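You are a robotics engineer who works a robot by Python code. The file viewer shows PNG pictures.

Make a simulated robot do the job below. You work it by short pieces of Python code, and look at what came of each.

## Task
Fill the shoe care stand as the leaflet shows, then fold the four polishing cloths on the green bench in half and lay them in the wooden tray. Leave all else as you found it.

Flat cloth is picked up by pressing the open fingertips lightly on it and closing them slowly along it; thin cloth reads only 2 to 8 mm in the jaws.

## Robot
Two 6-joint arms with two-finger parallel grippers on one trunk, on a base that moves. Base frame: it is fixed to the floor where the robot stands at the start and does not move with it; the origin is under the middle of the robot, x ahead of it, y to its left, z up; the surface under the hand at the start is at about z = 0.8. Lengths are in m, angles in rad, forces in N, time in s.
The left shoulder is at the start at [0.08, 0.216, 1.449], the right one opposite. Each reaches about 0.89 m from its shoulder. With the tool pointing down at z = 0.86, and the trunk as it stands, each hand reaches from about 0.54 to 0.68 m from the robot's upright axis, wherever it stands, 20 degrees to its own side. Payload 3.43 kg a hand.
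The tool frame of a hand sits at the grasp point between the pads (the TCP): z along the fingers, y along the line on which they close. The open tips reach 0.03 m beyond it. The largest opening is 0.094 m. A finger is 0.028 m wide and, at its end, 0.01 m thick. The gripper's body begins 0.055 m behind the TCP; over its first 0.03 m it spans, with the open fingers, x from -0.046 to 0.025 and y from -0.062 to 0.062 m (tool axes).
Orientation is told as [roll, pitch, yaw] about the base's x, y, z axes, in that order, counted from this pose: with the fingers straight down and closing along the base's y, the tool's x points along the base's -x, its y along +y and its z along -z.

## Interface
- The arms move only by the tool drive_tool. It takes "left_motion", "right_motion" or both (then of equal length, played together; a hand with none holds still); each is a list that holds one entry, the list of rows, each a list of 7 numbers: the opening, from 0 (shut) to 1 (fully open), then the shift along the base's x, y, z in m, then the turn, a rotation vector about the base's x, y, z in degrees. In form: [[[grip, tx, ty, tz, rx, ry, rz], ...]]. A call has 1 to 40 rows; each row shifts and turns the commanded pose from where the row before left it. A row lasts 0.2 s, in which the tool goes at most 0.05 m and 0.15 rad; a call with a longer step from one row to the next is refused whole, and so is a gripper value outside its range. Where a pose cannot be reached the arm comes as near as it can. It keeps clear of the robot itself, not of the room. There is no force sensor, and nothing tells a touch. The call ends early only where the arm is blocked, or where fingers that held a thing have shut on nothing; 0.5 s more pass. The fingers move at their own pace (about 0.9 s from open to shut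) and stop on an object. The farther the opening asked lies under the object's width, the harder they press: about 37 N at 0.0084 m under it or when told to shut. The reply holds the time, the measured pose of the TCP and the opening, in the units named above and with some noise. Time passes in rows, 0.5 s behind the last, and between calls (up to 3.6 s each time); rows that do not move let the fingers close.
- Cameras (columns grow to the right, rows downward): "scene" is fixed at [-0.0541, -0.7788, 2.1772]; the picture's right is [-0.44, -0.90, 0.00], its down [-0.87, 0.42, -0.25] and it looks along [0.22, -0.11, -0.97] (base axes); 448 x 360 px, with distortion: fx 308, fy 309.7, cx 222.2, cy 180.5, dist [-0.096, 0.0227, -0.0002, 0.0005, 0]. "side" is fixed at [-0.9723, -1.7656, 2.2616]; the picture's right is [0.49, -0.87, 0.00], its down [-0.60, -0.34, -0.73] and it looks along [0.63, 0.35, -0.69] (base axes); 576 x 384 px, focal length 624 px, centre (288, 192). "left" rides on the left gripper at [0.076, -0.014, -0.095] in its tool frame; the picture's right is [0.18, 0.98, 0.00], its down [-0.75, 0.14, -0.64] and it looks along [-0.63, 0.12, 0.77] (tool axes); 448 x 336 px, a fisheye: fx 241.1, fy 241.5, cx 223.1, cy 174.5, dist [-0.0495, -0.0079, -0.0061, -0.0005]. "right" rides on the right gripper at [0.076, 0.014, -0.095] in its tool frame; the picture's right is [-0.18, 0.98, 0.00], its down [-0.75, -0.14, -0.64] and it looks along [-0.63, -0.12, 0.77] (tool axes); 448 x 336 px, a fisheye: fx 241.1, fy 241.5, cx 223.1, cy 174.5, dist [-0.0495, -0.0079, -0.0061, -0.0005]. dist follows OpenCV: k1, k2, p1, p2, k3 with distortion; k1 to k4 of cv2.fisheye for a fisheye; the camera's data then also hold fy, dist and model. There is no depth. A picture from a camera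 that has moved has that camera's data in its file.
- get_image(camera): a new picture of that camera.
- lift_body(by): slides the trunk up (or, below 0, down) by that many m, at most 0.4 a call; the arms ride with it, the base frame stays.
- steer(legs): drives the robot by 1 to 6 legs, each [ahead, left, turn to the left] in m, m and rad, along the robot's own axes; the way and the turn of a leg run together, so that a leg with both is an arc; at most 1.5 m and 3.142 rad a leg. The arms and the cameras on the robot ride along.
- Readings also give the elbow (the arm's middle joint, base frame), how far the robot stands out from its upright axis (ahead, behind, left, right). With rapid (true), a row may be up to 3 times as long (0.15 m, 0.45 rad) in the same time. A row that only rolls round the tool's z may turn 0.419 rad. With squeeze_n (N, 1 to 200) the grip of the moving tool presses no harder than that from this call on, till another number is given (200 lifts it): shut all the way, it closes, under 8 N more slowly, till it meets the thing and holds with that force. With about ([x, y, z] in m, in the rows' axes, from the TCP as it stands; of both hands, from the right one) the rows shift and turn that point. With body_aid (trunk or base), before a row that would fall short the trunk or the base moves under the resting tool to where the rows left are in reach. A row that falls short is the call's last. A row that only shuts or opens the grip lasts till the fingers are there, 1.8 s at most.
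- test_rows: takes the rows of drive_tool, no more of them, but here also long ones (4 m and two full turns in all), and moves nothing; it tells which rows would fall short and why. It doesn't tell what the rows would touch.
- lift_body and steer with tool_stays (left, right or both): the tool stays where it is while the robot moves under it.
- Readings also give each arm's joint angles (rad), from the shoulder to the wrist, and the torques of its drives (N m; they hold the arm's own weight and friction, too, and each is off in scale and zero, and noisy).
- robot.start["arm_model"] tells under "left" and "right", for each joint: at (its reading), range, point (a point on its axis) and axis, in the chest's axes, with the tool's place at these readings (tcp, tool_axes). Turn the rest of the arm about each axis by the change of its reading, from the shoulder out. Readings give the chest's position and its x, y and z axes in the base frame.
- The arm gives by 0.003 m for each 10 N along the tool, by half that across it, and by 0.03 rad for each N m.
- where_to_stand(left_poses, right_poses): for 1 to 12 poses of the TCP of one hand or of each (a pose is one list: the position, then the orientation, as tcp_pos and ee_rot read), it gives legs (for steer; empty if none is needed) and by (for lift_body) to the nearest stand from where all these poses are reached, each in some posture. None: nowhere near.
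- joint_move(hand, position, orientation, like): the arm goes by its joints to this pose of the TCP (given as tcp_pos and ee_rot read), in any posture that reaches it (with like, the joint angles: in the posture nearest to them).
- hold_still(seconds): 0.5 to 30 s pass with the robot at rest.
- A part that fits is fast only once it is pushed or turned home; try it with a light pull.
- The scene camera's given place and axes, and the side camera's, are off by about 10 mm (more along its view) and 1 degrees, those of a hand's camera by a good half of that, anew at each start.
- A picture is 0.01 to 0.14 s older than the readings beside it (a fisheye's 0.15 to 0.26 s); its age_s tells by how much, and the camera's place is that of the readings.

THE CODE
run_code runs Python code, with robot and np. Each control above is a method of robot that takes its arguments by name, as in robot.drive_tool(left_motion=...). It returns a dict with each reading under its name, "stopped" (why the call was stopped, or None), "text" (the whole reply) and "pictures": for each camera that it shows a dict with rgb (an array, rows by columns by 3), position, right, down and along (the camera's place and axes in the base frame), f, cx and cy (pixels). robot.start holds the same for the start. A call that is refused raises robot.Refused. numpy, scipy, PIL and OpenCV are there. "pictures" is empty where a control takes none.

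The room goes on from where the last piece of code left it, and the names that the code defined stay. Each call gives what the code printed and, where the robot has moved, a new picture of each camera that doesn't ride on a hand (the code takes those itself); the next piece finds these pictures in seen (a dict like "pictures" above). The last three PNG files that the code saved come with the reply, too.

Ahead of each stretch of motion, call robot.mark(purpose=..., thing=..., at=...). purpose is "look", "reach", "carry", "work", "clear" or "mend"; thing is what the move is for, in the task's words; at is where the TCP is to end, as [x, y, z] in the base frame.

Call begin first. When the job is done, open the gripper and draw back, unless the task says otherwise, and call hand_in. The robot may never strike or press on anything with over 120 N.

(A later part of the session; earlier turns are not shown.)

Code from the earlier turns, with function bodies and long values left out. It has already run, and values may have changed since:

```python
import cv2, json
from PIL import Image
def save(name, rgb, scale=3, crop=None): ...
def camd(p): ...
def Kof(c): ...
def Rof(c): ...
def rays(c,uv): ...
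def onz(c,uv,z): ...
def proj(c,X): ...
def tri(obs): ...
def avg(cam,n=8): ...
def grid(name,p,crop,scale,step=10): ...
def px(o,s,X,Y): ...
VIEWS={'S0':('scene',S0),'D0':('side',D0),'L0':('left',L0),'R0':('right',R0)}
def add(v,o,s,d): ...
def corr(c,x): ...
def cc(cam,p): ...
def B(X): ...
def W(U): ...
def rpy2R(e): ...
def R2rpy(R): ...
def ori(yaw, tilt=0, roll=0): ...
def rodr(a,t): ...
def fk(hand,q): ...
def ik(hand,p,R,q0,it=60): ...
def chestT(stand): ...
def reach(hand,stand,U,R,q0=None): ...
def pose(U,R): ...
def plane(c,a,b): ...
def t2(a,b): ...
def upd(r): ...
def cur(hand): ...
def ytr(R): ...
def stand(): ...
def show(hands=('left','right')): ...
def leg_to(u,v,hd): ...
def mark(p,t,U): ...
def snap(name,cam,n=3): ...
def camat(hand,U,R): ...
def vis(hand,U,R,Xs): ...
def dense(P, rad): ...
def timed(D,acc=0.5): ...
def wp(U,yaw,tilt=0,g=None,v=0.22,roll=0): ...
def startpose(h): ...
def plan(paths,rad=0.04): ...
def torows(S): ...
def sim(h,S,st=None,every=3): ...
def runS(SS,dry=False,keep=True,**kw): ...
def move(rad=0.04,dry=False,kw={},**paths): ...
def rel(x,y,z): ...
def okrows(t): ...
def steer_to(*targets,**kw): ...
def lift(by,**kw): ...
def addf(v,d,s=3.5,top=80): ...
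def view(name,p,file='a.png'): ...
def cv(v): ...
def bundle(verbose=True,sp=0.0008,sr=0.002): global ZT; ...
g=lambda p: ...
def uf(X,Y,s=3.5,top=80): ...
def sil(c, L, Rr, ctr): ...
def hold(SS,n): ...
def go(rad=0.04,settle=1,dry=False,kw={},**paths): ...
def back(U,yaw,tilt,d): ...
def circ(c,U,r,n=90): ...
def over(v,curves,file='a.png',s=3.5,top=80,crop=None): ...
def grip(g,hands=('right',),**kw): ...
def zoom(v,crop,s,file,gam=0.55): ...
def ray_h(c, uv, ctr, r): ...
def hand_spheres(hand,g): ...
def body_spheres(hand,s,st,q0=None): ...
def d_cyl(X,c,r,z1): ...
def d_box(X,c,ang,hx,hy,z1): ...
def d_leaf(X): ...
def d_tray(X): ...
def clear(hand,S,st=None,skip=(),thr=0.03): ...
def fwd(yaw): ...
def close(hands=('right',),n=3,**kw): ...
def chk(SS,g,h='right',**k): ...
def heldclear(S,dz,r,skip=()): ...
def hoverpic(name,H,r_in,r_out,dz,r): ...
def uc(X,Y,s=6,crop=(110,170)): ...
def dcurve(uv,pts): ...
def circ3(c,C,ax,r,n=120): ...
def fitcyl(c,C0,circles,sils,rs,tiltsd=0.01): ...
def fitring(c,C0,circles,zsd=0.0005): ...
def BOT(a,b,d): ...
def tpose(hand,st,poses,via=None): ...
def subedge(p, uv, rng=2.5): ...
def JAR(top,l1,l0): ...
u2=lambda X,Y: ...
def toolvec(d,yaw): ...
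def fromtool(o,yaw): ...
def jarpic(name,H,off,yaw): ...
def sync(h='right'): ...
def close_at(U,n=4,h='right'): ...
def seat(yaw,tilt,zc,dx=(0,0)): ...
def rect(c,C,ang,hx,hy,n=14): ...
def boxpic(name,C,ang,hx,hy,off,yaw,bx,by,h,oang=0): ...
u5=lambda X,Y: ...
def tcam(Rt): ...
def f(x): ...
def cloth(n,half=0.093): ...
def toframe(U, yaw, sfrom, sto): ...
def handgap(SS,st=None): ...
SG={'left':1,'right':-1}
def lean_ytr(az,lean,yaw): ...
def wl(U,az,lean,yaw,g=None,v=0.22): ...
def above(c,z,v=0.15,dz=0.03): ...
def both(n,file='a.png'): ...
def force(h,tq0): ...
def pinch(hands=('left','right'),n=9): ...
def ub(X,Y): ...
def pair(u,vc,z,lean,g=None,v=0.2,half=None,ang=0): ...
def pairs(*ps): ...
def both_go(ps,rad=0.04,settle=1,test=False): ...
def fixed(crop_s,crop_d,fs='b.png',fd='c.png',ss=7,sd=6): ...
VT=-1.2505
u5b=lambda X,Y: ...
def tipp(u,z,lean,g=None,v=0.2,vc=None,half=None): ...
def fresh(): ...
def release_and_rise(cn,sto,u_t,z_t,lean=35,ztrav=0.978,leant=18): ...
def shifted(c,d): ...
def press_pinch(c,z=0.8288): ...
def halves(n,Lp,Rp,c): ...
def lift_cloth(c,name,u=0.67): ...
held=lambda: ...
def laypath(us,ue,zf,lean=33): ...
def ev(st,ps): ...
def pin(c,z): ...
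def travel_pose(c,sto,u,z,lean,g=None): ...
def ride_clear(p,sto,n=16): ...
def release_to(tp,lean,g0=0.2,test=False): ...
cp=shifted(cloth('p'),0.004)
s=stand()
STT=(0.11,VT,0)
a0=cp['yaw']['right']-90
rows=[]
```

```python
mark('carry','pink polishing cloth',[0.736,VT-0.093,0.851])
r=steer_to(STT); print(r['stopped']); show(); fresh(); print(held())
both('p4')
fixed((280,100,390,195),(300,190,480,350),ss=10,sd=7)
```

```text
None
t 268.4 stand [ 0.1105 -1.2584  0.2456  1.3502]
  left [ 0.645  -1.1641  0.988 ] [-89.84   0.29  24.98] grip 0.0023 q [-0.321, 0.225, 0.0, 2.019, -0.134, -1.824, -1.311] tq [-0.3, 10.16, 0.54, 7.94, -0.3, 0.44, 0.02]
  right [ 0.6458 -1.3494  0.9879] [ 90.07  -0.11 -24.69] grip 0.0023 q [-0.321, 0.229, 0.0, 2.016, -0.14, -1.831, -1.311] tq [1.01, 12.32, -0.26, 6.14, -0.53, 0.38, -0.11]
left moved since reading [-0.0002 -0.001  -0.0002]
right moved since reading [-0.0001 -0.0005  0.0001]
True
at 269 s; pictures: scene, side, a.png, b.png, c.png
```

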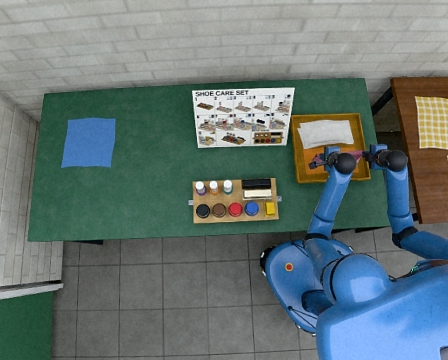

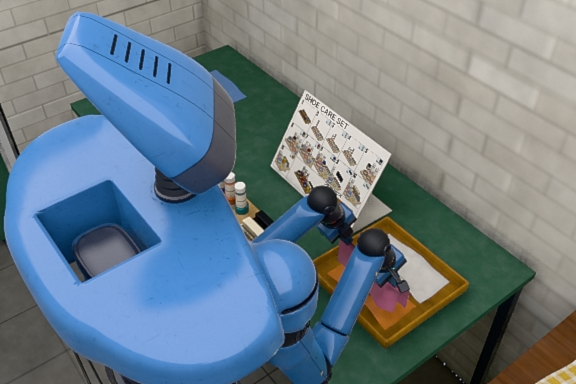

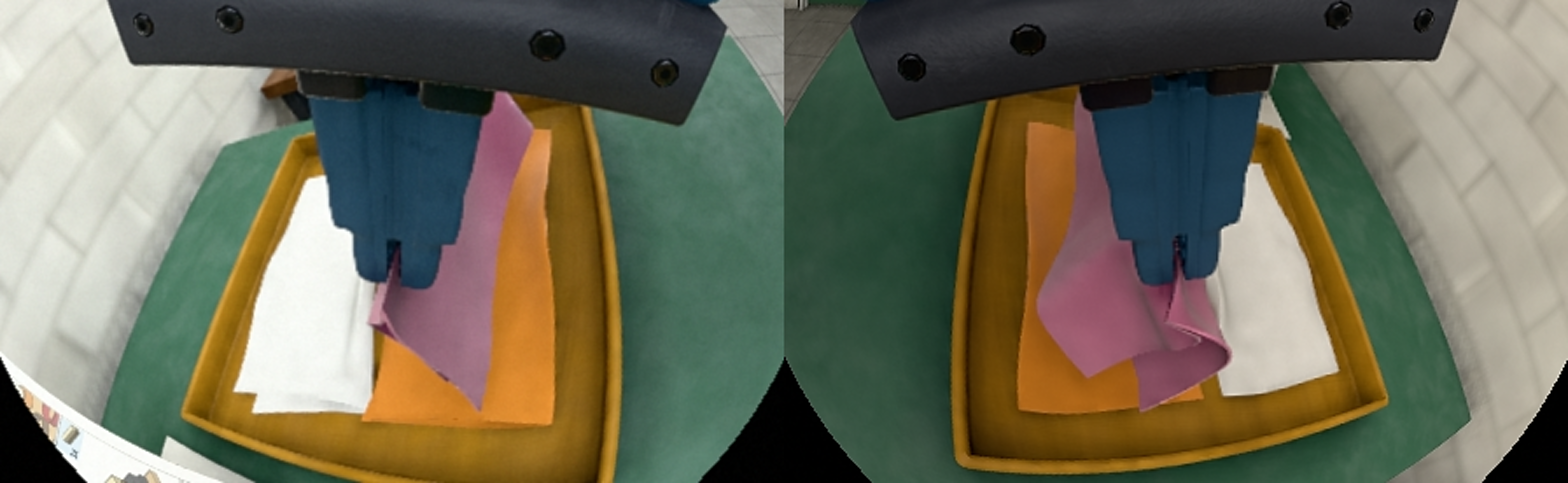

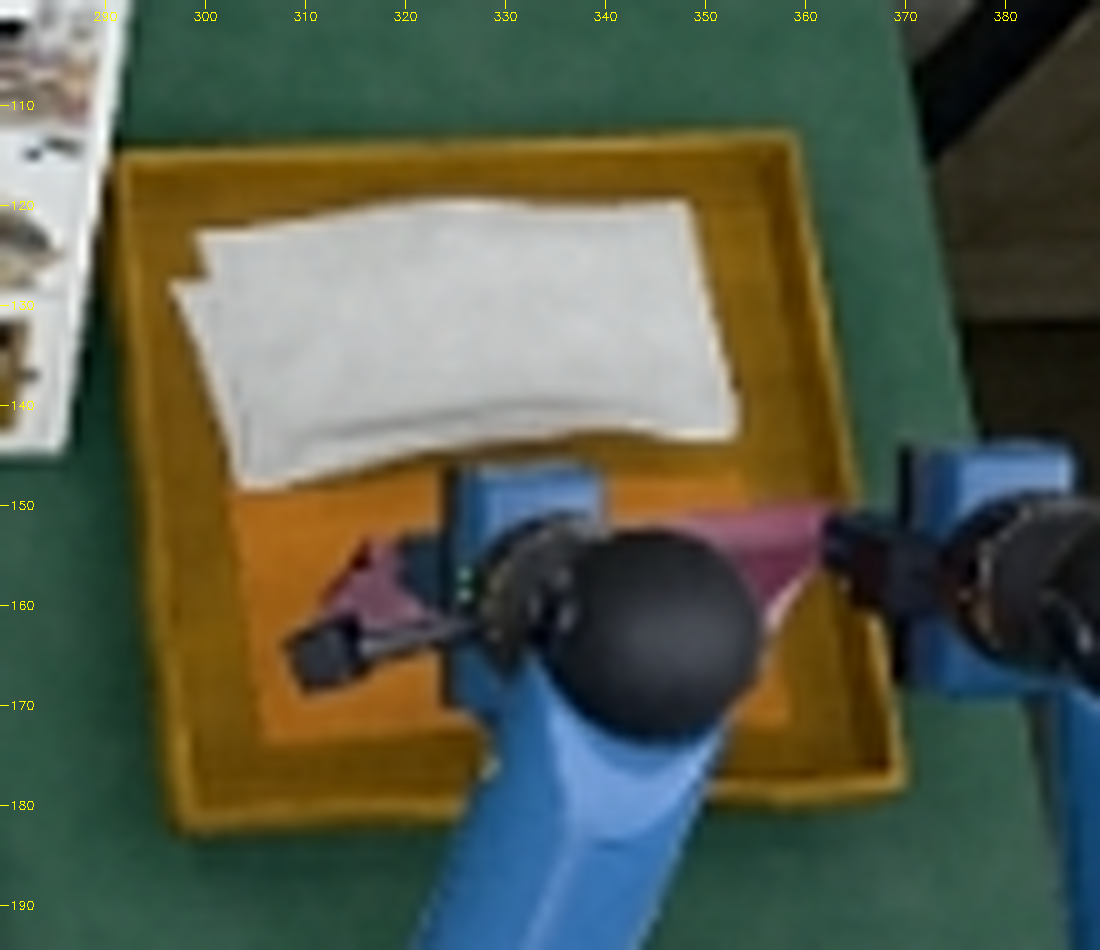

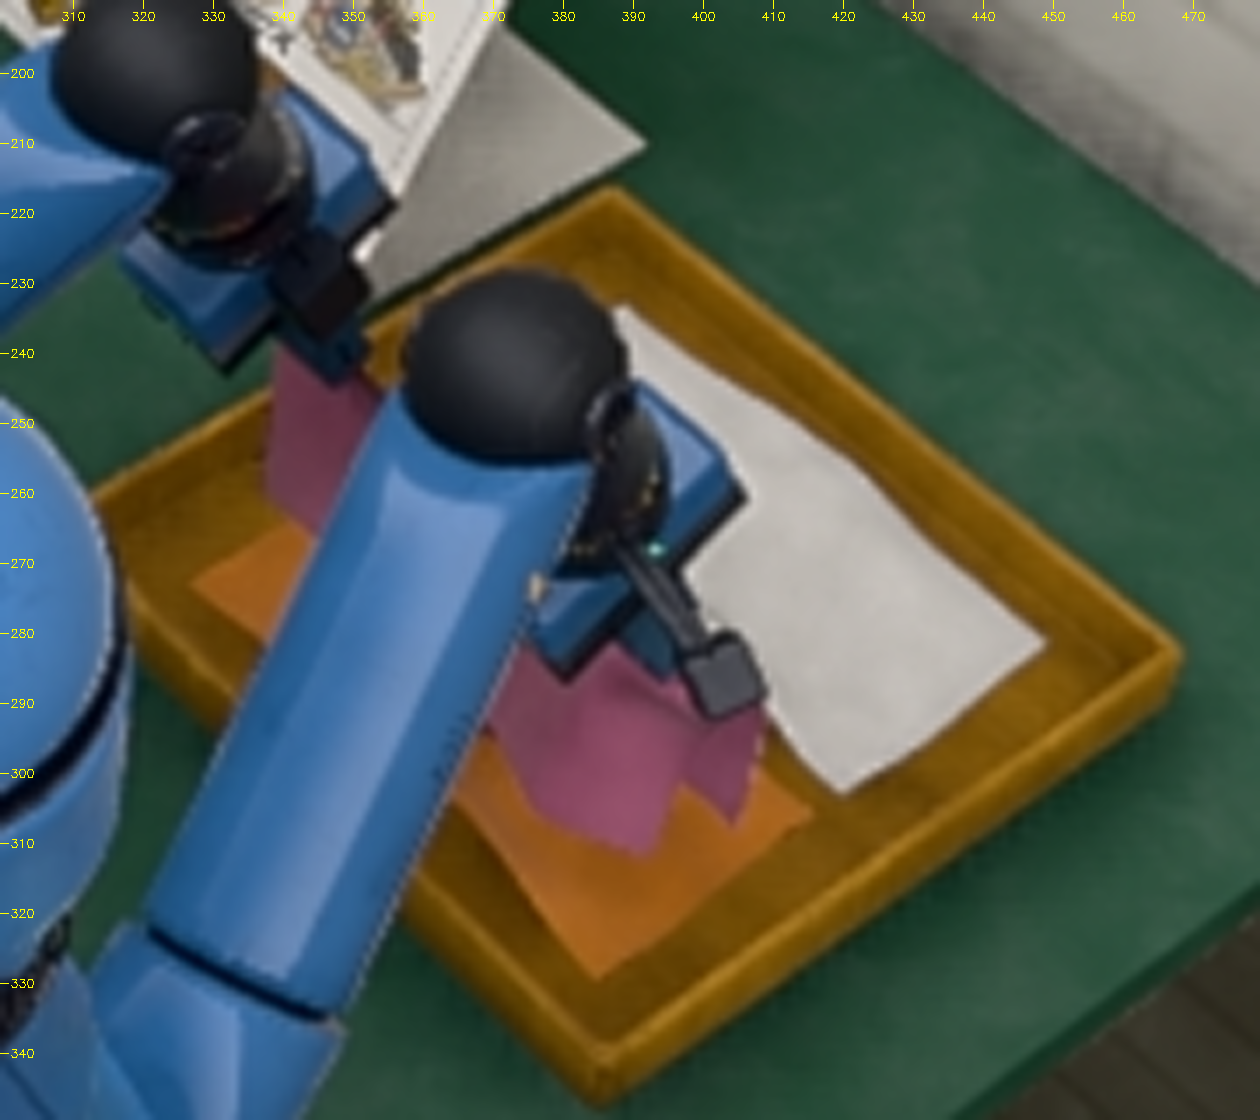

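```python
def laypath2(us,ue,zf,lean=30):
    # touch down at us, trail the free edges, then sink to ue
    return [tipp(us-0.025,0.958,lean,v=0.16),tipp(us+0.008,zf+0.135,lean,v=0.08),tipp(us,zf+0.112,lean,v=0.06),tipp(ue+0.127,zf+0.099,lean,v=0.07),
            tipp(ue+0.10,zf+0.088,lean,v=0.07),tipp(ue+0.064,zf+0.064,lean,v=0.07),tipp(ue+0.031,zf+0.035,lean,v=0.07),tipp(ue,zf+0.013,lean,v=0.05)]
RAD2=[0.03,0.012,0.01,0.015,0.015,0.015,0.015,0]
ps=laypath2(0.825,0.636,0.810,30)
both_go(ps,RAD2,test=True)
```

```text
rows 27 ik err 0.0000 joint margin 0.18 {'tray': (0.019, 27, 'finger'), 'bench': (0.019, 26, 'finger')}
rows 27 ik err 0.0000 joint margin 0.18 {'tray': (0.019, 27, 'finger'), 'bench': (0.019, 26, 'finger')}
gap between arms 0.085
every row is in reach
at 269 s; pictures: scene, side
```

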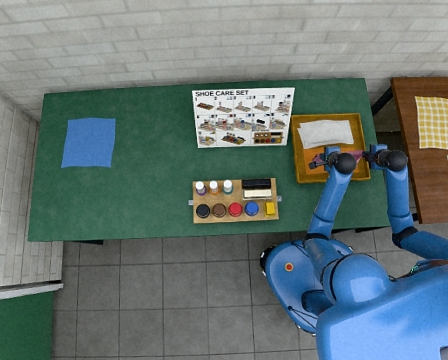

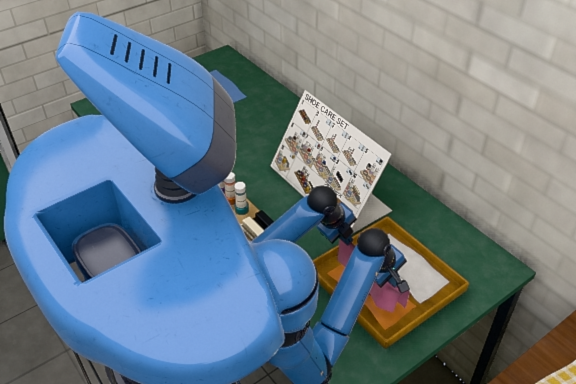

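```python
mark('carry','pink polishing cloth',ps[-1]['right'][:3])
both_go(ps,RAD2,settle=1); print(held())
both('p5')
fixed((280,100,390,195),(300,190,480,350),ss=10,sd=7)
```

```text
t 274.1 stand [ 0.1097 -1.2592  0.2456  1.3502]
  left [ 0.6203 -1.1574  0.8493] [-90.01   0.23  30.31] grip 0.0023 q [-0.337, -0.019, 0.0, 1.829, -0.168, -1.309, -1.236] tq [-0.21, 7.6, 0.53, 8.91, -0.54, 0.33, -0.04]
  right [ 0.6201 -1.3433  0.8494] [ 90.07  -0.11 -30.02] grip 0.0023 q [-0.377, -0.005, 0.0, 1.815, -0.194, -1.323, -1.189] tq [1.31, 8.89, -0.25, 7.13, -0.59, 0.38, -0.14]
True
at 274 s; pictures: scene, side, a.png, b.png, c.png
```

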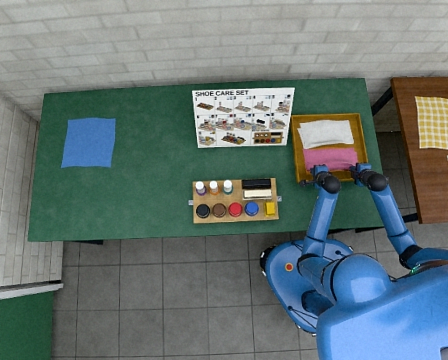

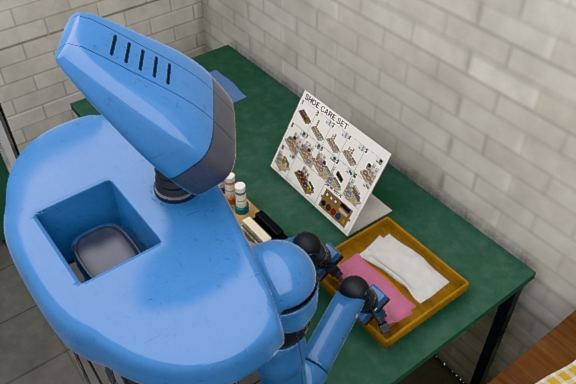

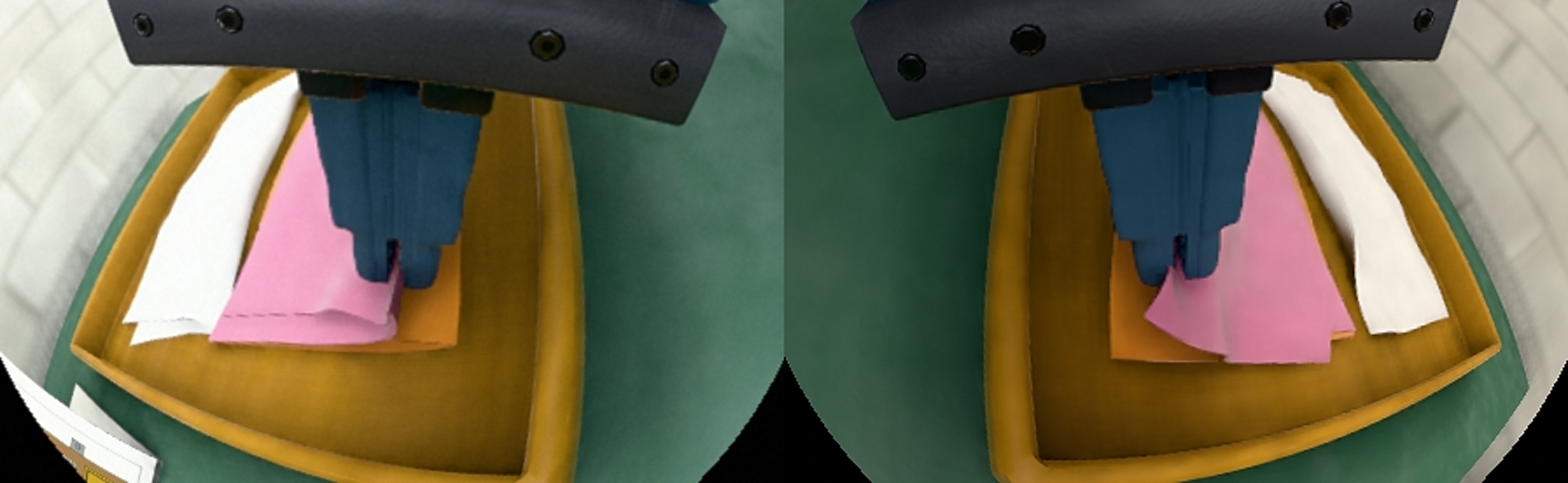

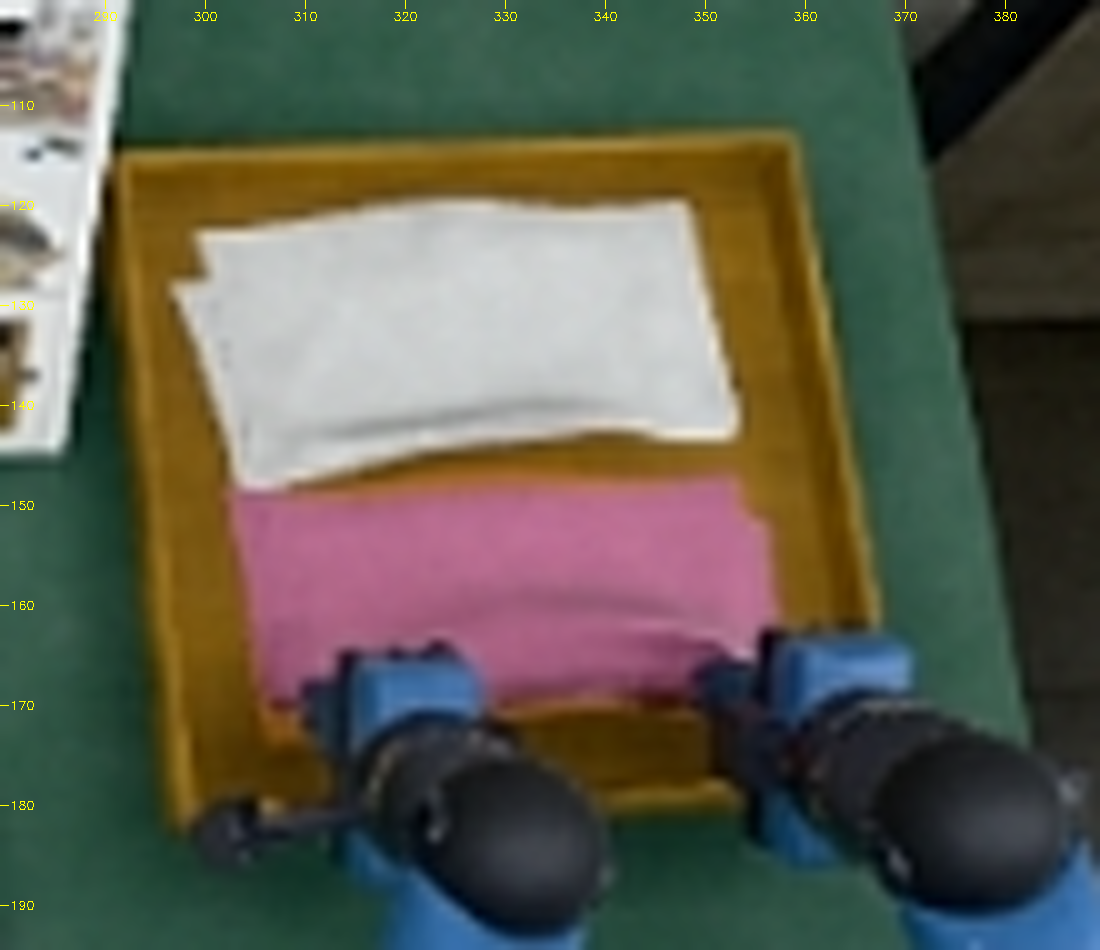

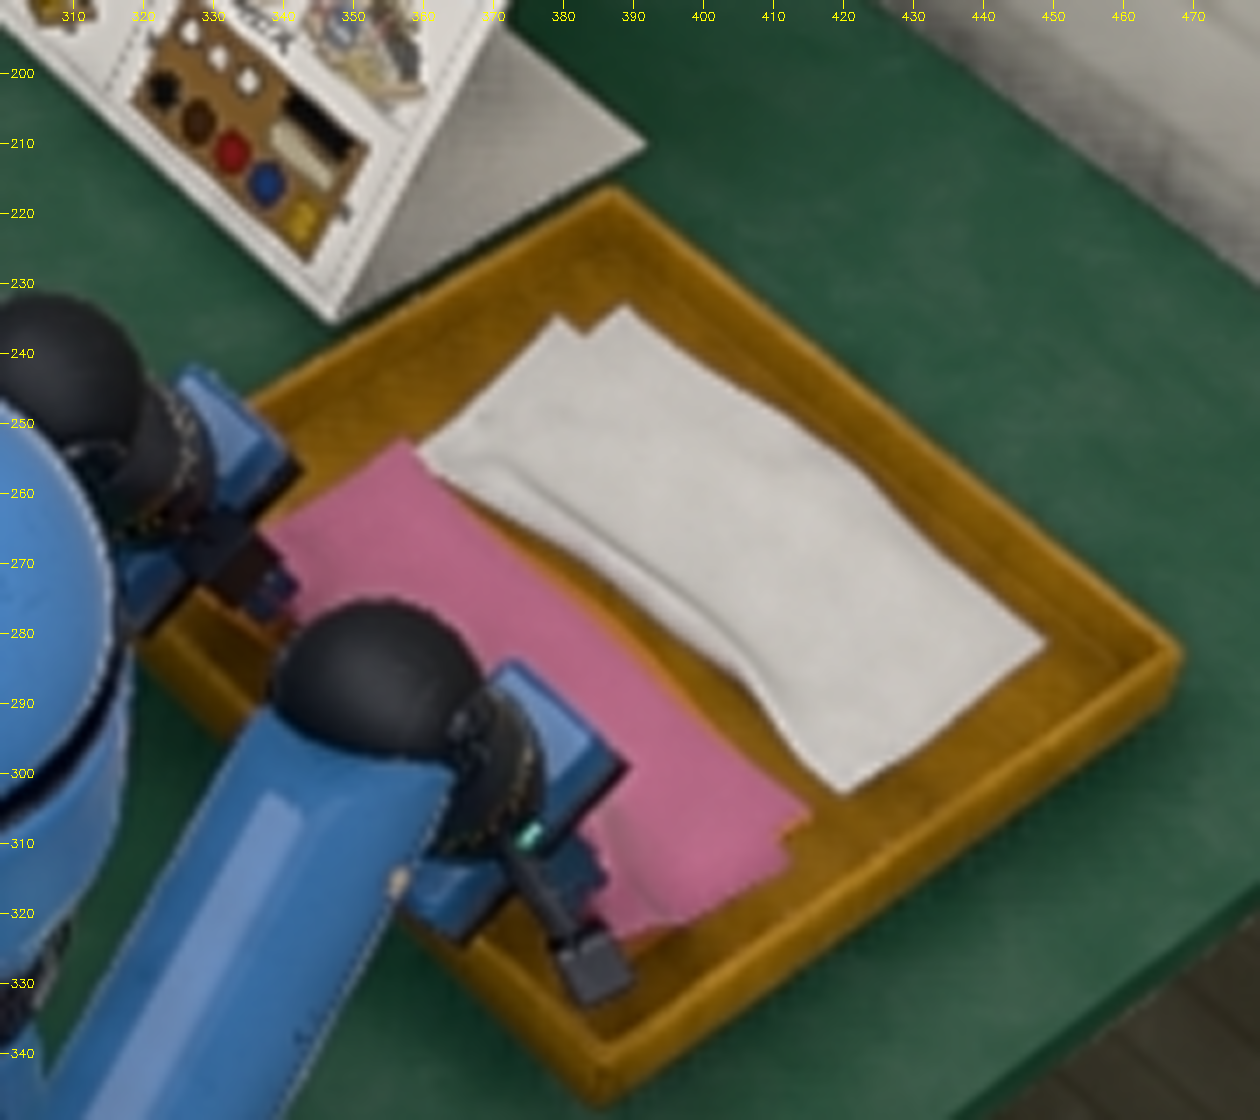

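```python
for v,pts in [('Lp5',[(224,316),(209,340)]),('Rp5',[(1330,361),(1354,329)])]:
    X=B(onz(cv(v),[ub(*p) for p in pts],0.813)); print(v,X.round(4),np.linalg.norm(X[0]-X[1]).round(4))
for v,pts in [('Lp5',[(123,322),(131,344)])]:
    X=B(onz(cv(v),[ub(*p) for p in pts],0.809)); print('white',X.round(4),np.linalg.norm(X[0]-X[1]).round(4))
cb=shifted(cloth('bl'),0.002); STB=(0.195,-0.178,0)
print(ev(STB+(1.35,),[pin(cb,0.8288)]))
tp=travel_pose(cb,STB,0.75,0.978,24); print(tp)
ride_clear(tp,STB); release_to(tp,30,test=True)
```

```text
Lp5 [[ 0.7327 -1.1362  0.813 ]
 [ 0.738  -1.1226  0.813 ]] 0.0145
Rp5 [[ 0.7062 -1.3864  0.813 ]
 [ 0.7319 -1.3726  0.813 ]] 0.0291
white [[ 0.8695 -1.1244  0.809 ]
 [ 0.8383 -1.1098  0.809 ]] 0.0345
['l e0.000 m0.48(j5) el0.87 r e0.000 m0.51(j3) el0.55']
{'left': [np.float64(0.667165401927731), np.float64(-1.0766113429453374), np.float64(0.978), np.float64(-91.75387534930638), 0, 24, 0.54, 0.2], 'right': [np.float64(0.6614726637568696), np.float64(-1.2625242062230515), np.float64(0.978), np.float64(88.24612465069362), 0, -24, 0.54, 0.2]}
left {'pu': 0.086, 'or': 0.082, 'te': 0.079}
right {'leaflet': 0.093, 'pu': 0.096, 'or': 0.092, 'te': 0.086}
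rows 9 ik err 0.0000 joint margin 0.22 {'tray': (0.016, 1, 'finger'), 'bench': (0.019, 0, 'finger')}
rows 9 ik err 0.0000 joint margin 0.23 {'tray': (0.016, 1, 'finger'), 'bench': (0.019, 0, 'finger')}
gap between arms 0.086
at 274 s; pictures: none, as the robot has not moved
```

```python
L=avg('left',6)['rgb'][::-1,::-1].astype(np.uint8); R_=avg('right',6)['rgb'][::-1,::-1].astype(np.uint8)
def gam(a,g): return (255*(a/255.)**g).astype(np.uint8)
Image.fromarray(cv2.resize(gam(L[170:290,40:280],2.2),None,fx=6,fy=6,interpolation=cv2.INTER_CUBIC)).save('a.png')
Image.fromarray(cv2.resize(gam(R_[170:290,170:410],2.0),None,fx=6,fy=6,interpolation=cv2.INTER_CUBIC)).save('b.png')
ims=[]
for n in ['o_rel','p4']:
    ims.append(np.hstack([cv2.resize(gam(VIEWS['L'+n][1]['rgb'][::-1,::-1][120:310,90:250].astype(np.uint8),3),None,fx=4,fy=4,interpolation=cv2.INTER_CUBIC),cv2.resize(gam(VIEWS['R'+n][1]['rgb'][::-1,::-1][120:310,200:360].astype(np.uint8),3),None,fx=4,fy=4,interpolation=cv2.INTER_CUBIC)]))
Image.fromarray(ims[0]).save('c.png')
```

```text
at 274 s; pictures: a.png, b.png, c.png
```

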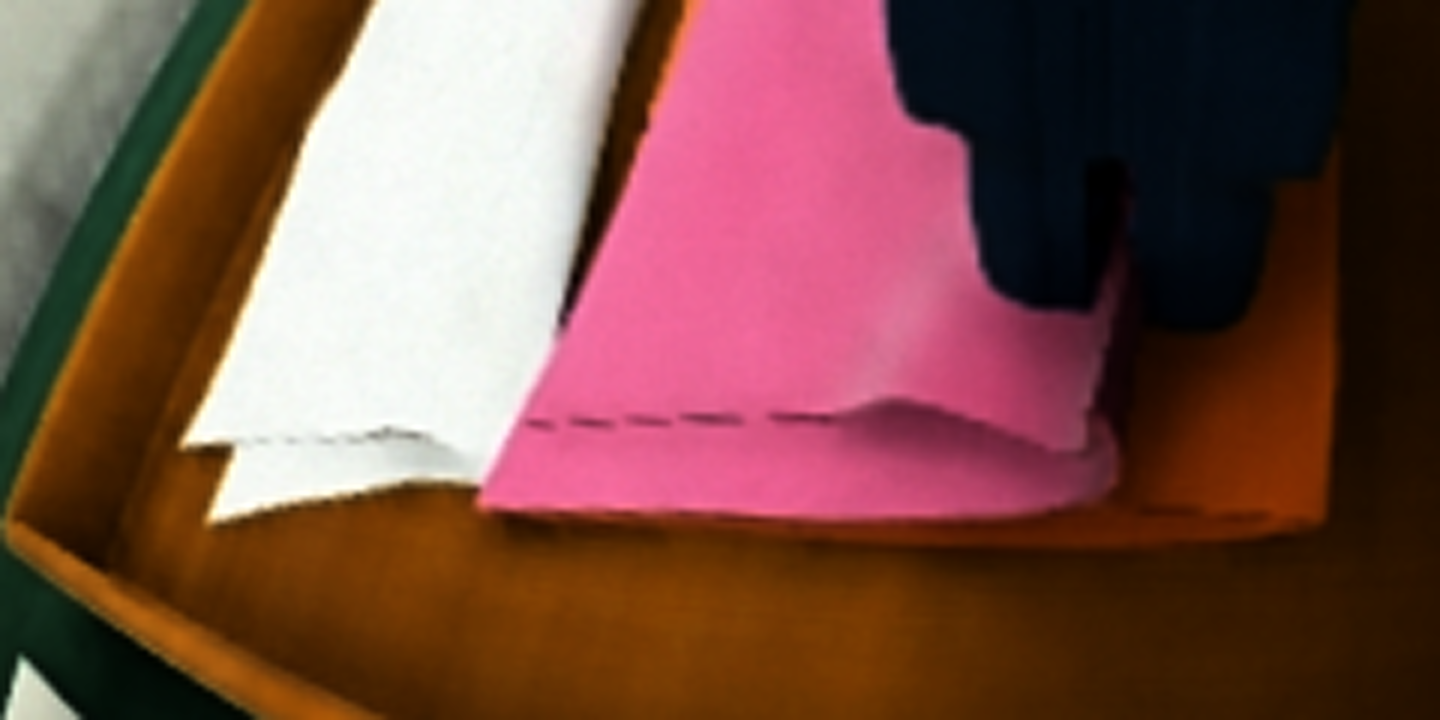

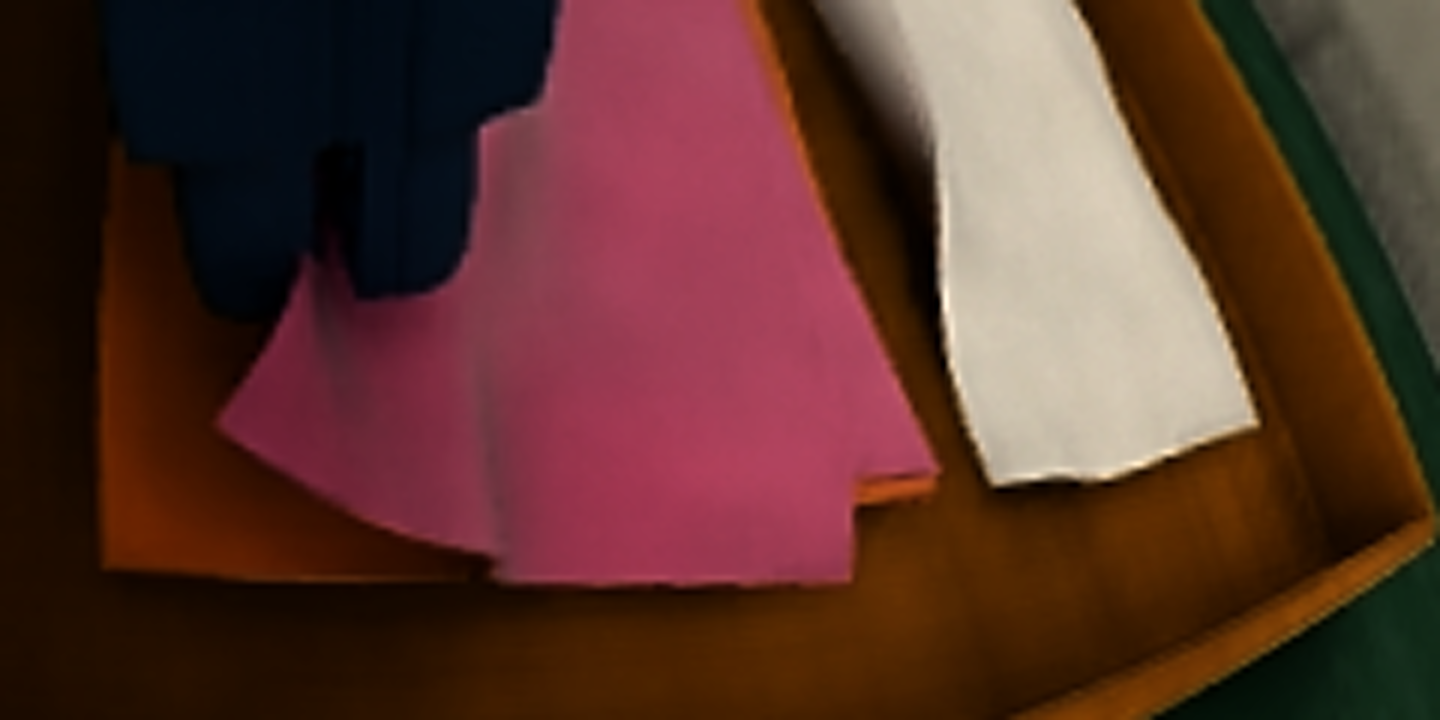

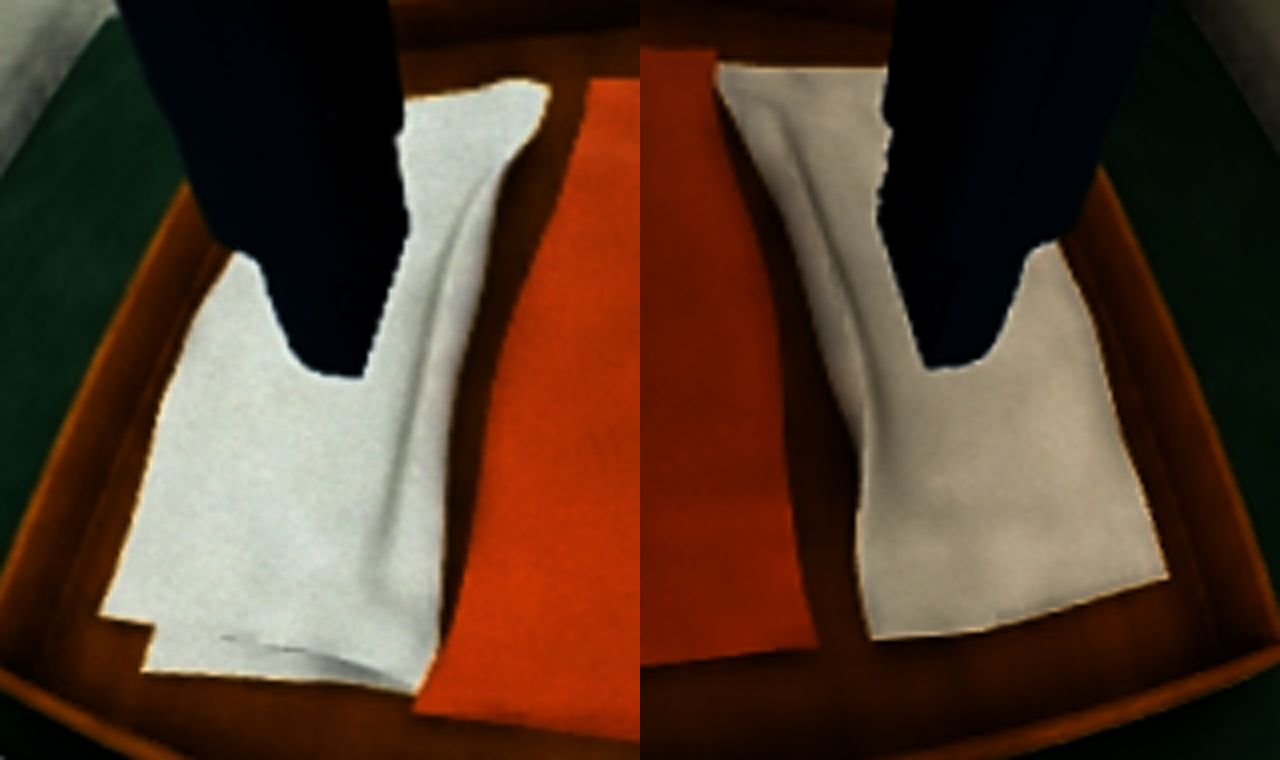

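```python
mark('clear','pink polishing cloth',tp['right'][:3])
release_to(tp,30)
both('p_rel')
fixed((280,100,390,195),(300,190,480,350),ss=10,sd=7)
```

```text
t 274.9 stand [ 0.1102 -1.2592  0.2456  1.3502]
  left [ 0.6211 -1.157   0.8491] [-90.01   0.23  30.19] grip 0.0182 q [-0.335, -0.019, 0.0, 1.829, -0.168, -1.309, -1.237] tq [-0.96, 7.53, 0.69, 8.79, -0.24, 0.59, 0.01]
  right [ 0.6206 -1.3434  0.849 ] [ 90.07  -0.11 -30.02] grip 0.0192 q [-0.377, -0.005, 0.0, 1.815, -0.194, -1.323, -1.189] tq [0.07, 8.72, -0.27, 7.26, -0.33, 0.55, -0.07]
rows 9 ik err 0.0000 joint margin 0.22 {'tray': (0.009, 1, 'finger'), 'bench': (0.015, 0, 'finger')}
rows 9 ik err 0.0000 joint margin 0.22 {'tray': (0.009, 1, 'finger'), 'bench': (0.015, 0, 'finger')}
t 277.4 stand [ 0.1101 -1.2592  0.2456  1.3502]
  left [ 0.667  -1.0765  0.9782] [-91.73  -0.    24.29] grip 0.0507 q [-0.082, 0.227, 0.0, 1.983, -0.019, -1.785, -1.531] tq [-0.74, 10.26, 0.59, 8.24, -0.11, 0.54, 0.02]
  right [ 0.6617 -1.2626  0.9783] [ 88.07  -0.11 -23.78] grip 0.0512 q [-0.503, 0.347, 0.0, 1.806, -0.216, -1.787, -1.117] tq [0.58, 13.92, -0.27, 6.71, -0.2, 0.48, -0.12]
at 277 s; pictures: scene, side, a.png, b.png, c.png
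```

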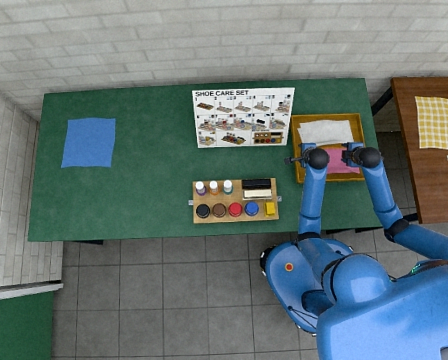

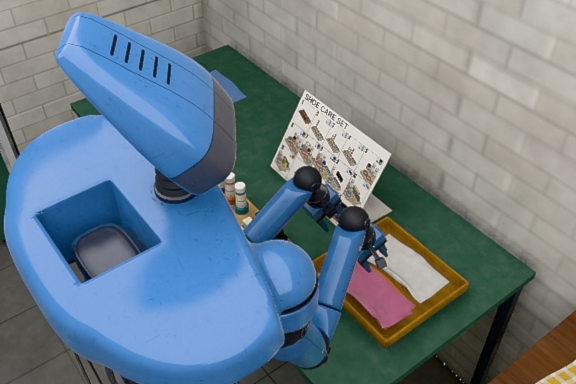

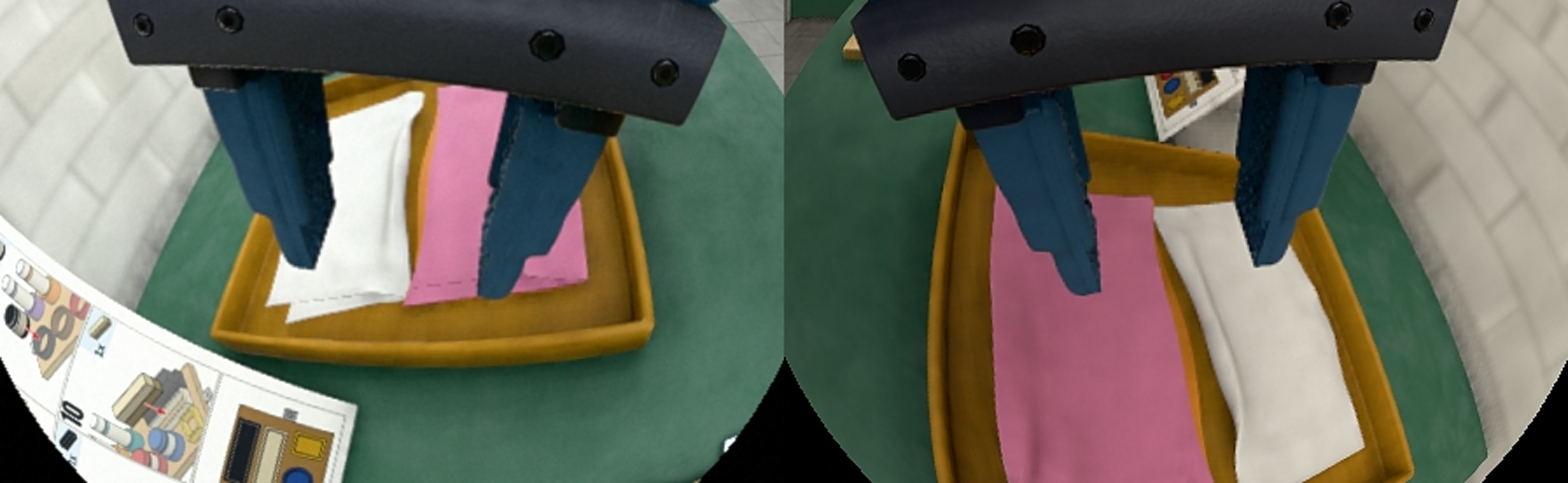

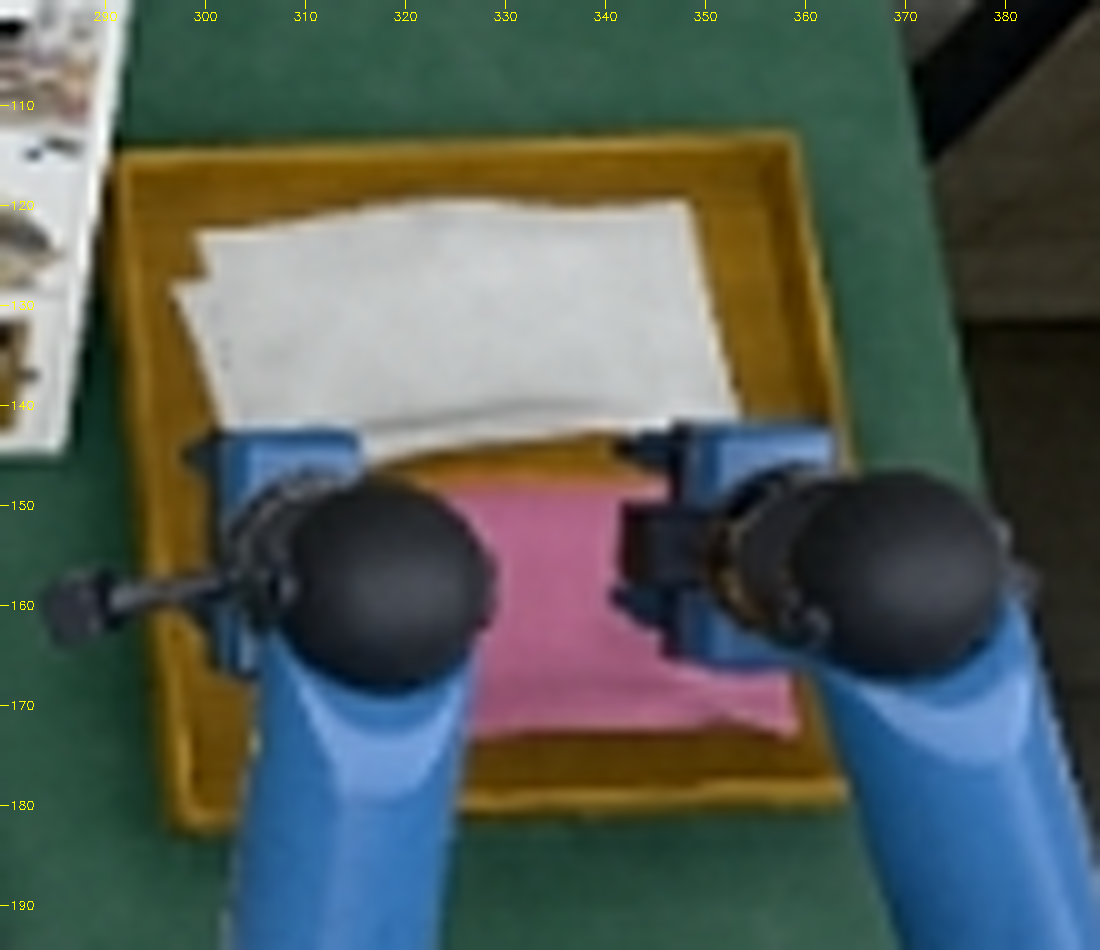

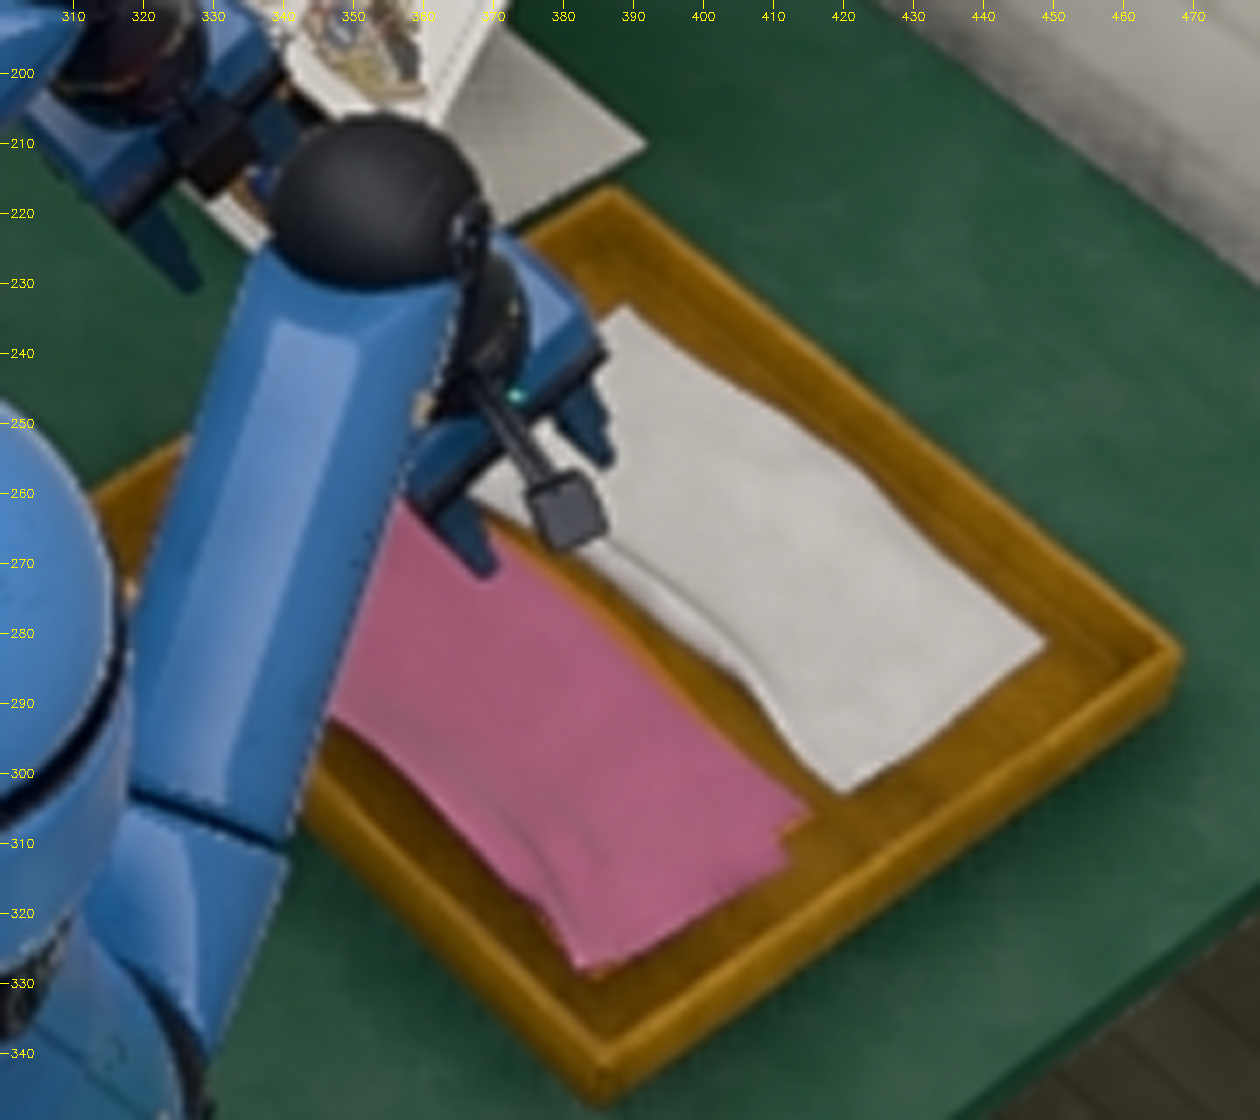

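```python
mark('reach','blue polishing cloth',np.r_[cb['right'],0.8288])
r=steer_to(STB); print(r['stopped']); show()
fresh()
both('b0')
fixed((280,100,390,195),(300,190,480,350),ss=10,sd=7)
```

```text
None
t 283.3 stand [ 0.1961 -0.1766 -0.1983  1.3502]
  left [0.7544 0.0017 0.9785] [-92.13   0.11  24.29] grip 0.0507 q [-0.082, 0.227, 0.0, 1.983, -0.019, -1.787, -1.531] tq [-1.14, 10.39, 0.45, 7.87, -0.07, 0.51, -0.02]
  right [ 0.7476 -0.1844  0.9783] [ 87.67  -0.23 -23.89] grip 0.0512 q [-0.503, 0.347, 0.0, 1.806, -0.216, -1.787, -1.117] tq [0.64, 14.17, -0.24, 6.53, -0.25, 0.42, -0.11]
left moved since reading [-0.     -0.0008 -0.0003]
right moved since reading [-0.     -0.0001  0.0002]
at 283 s; pictures: scene, side, a.png, b.png, c.png
```

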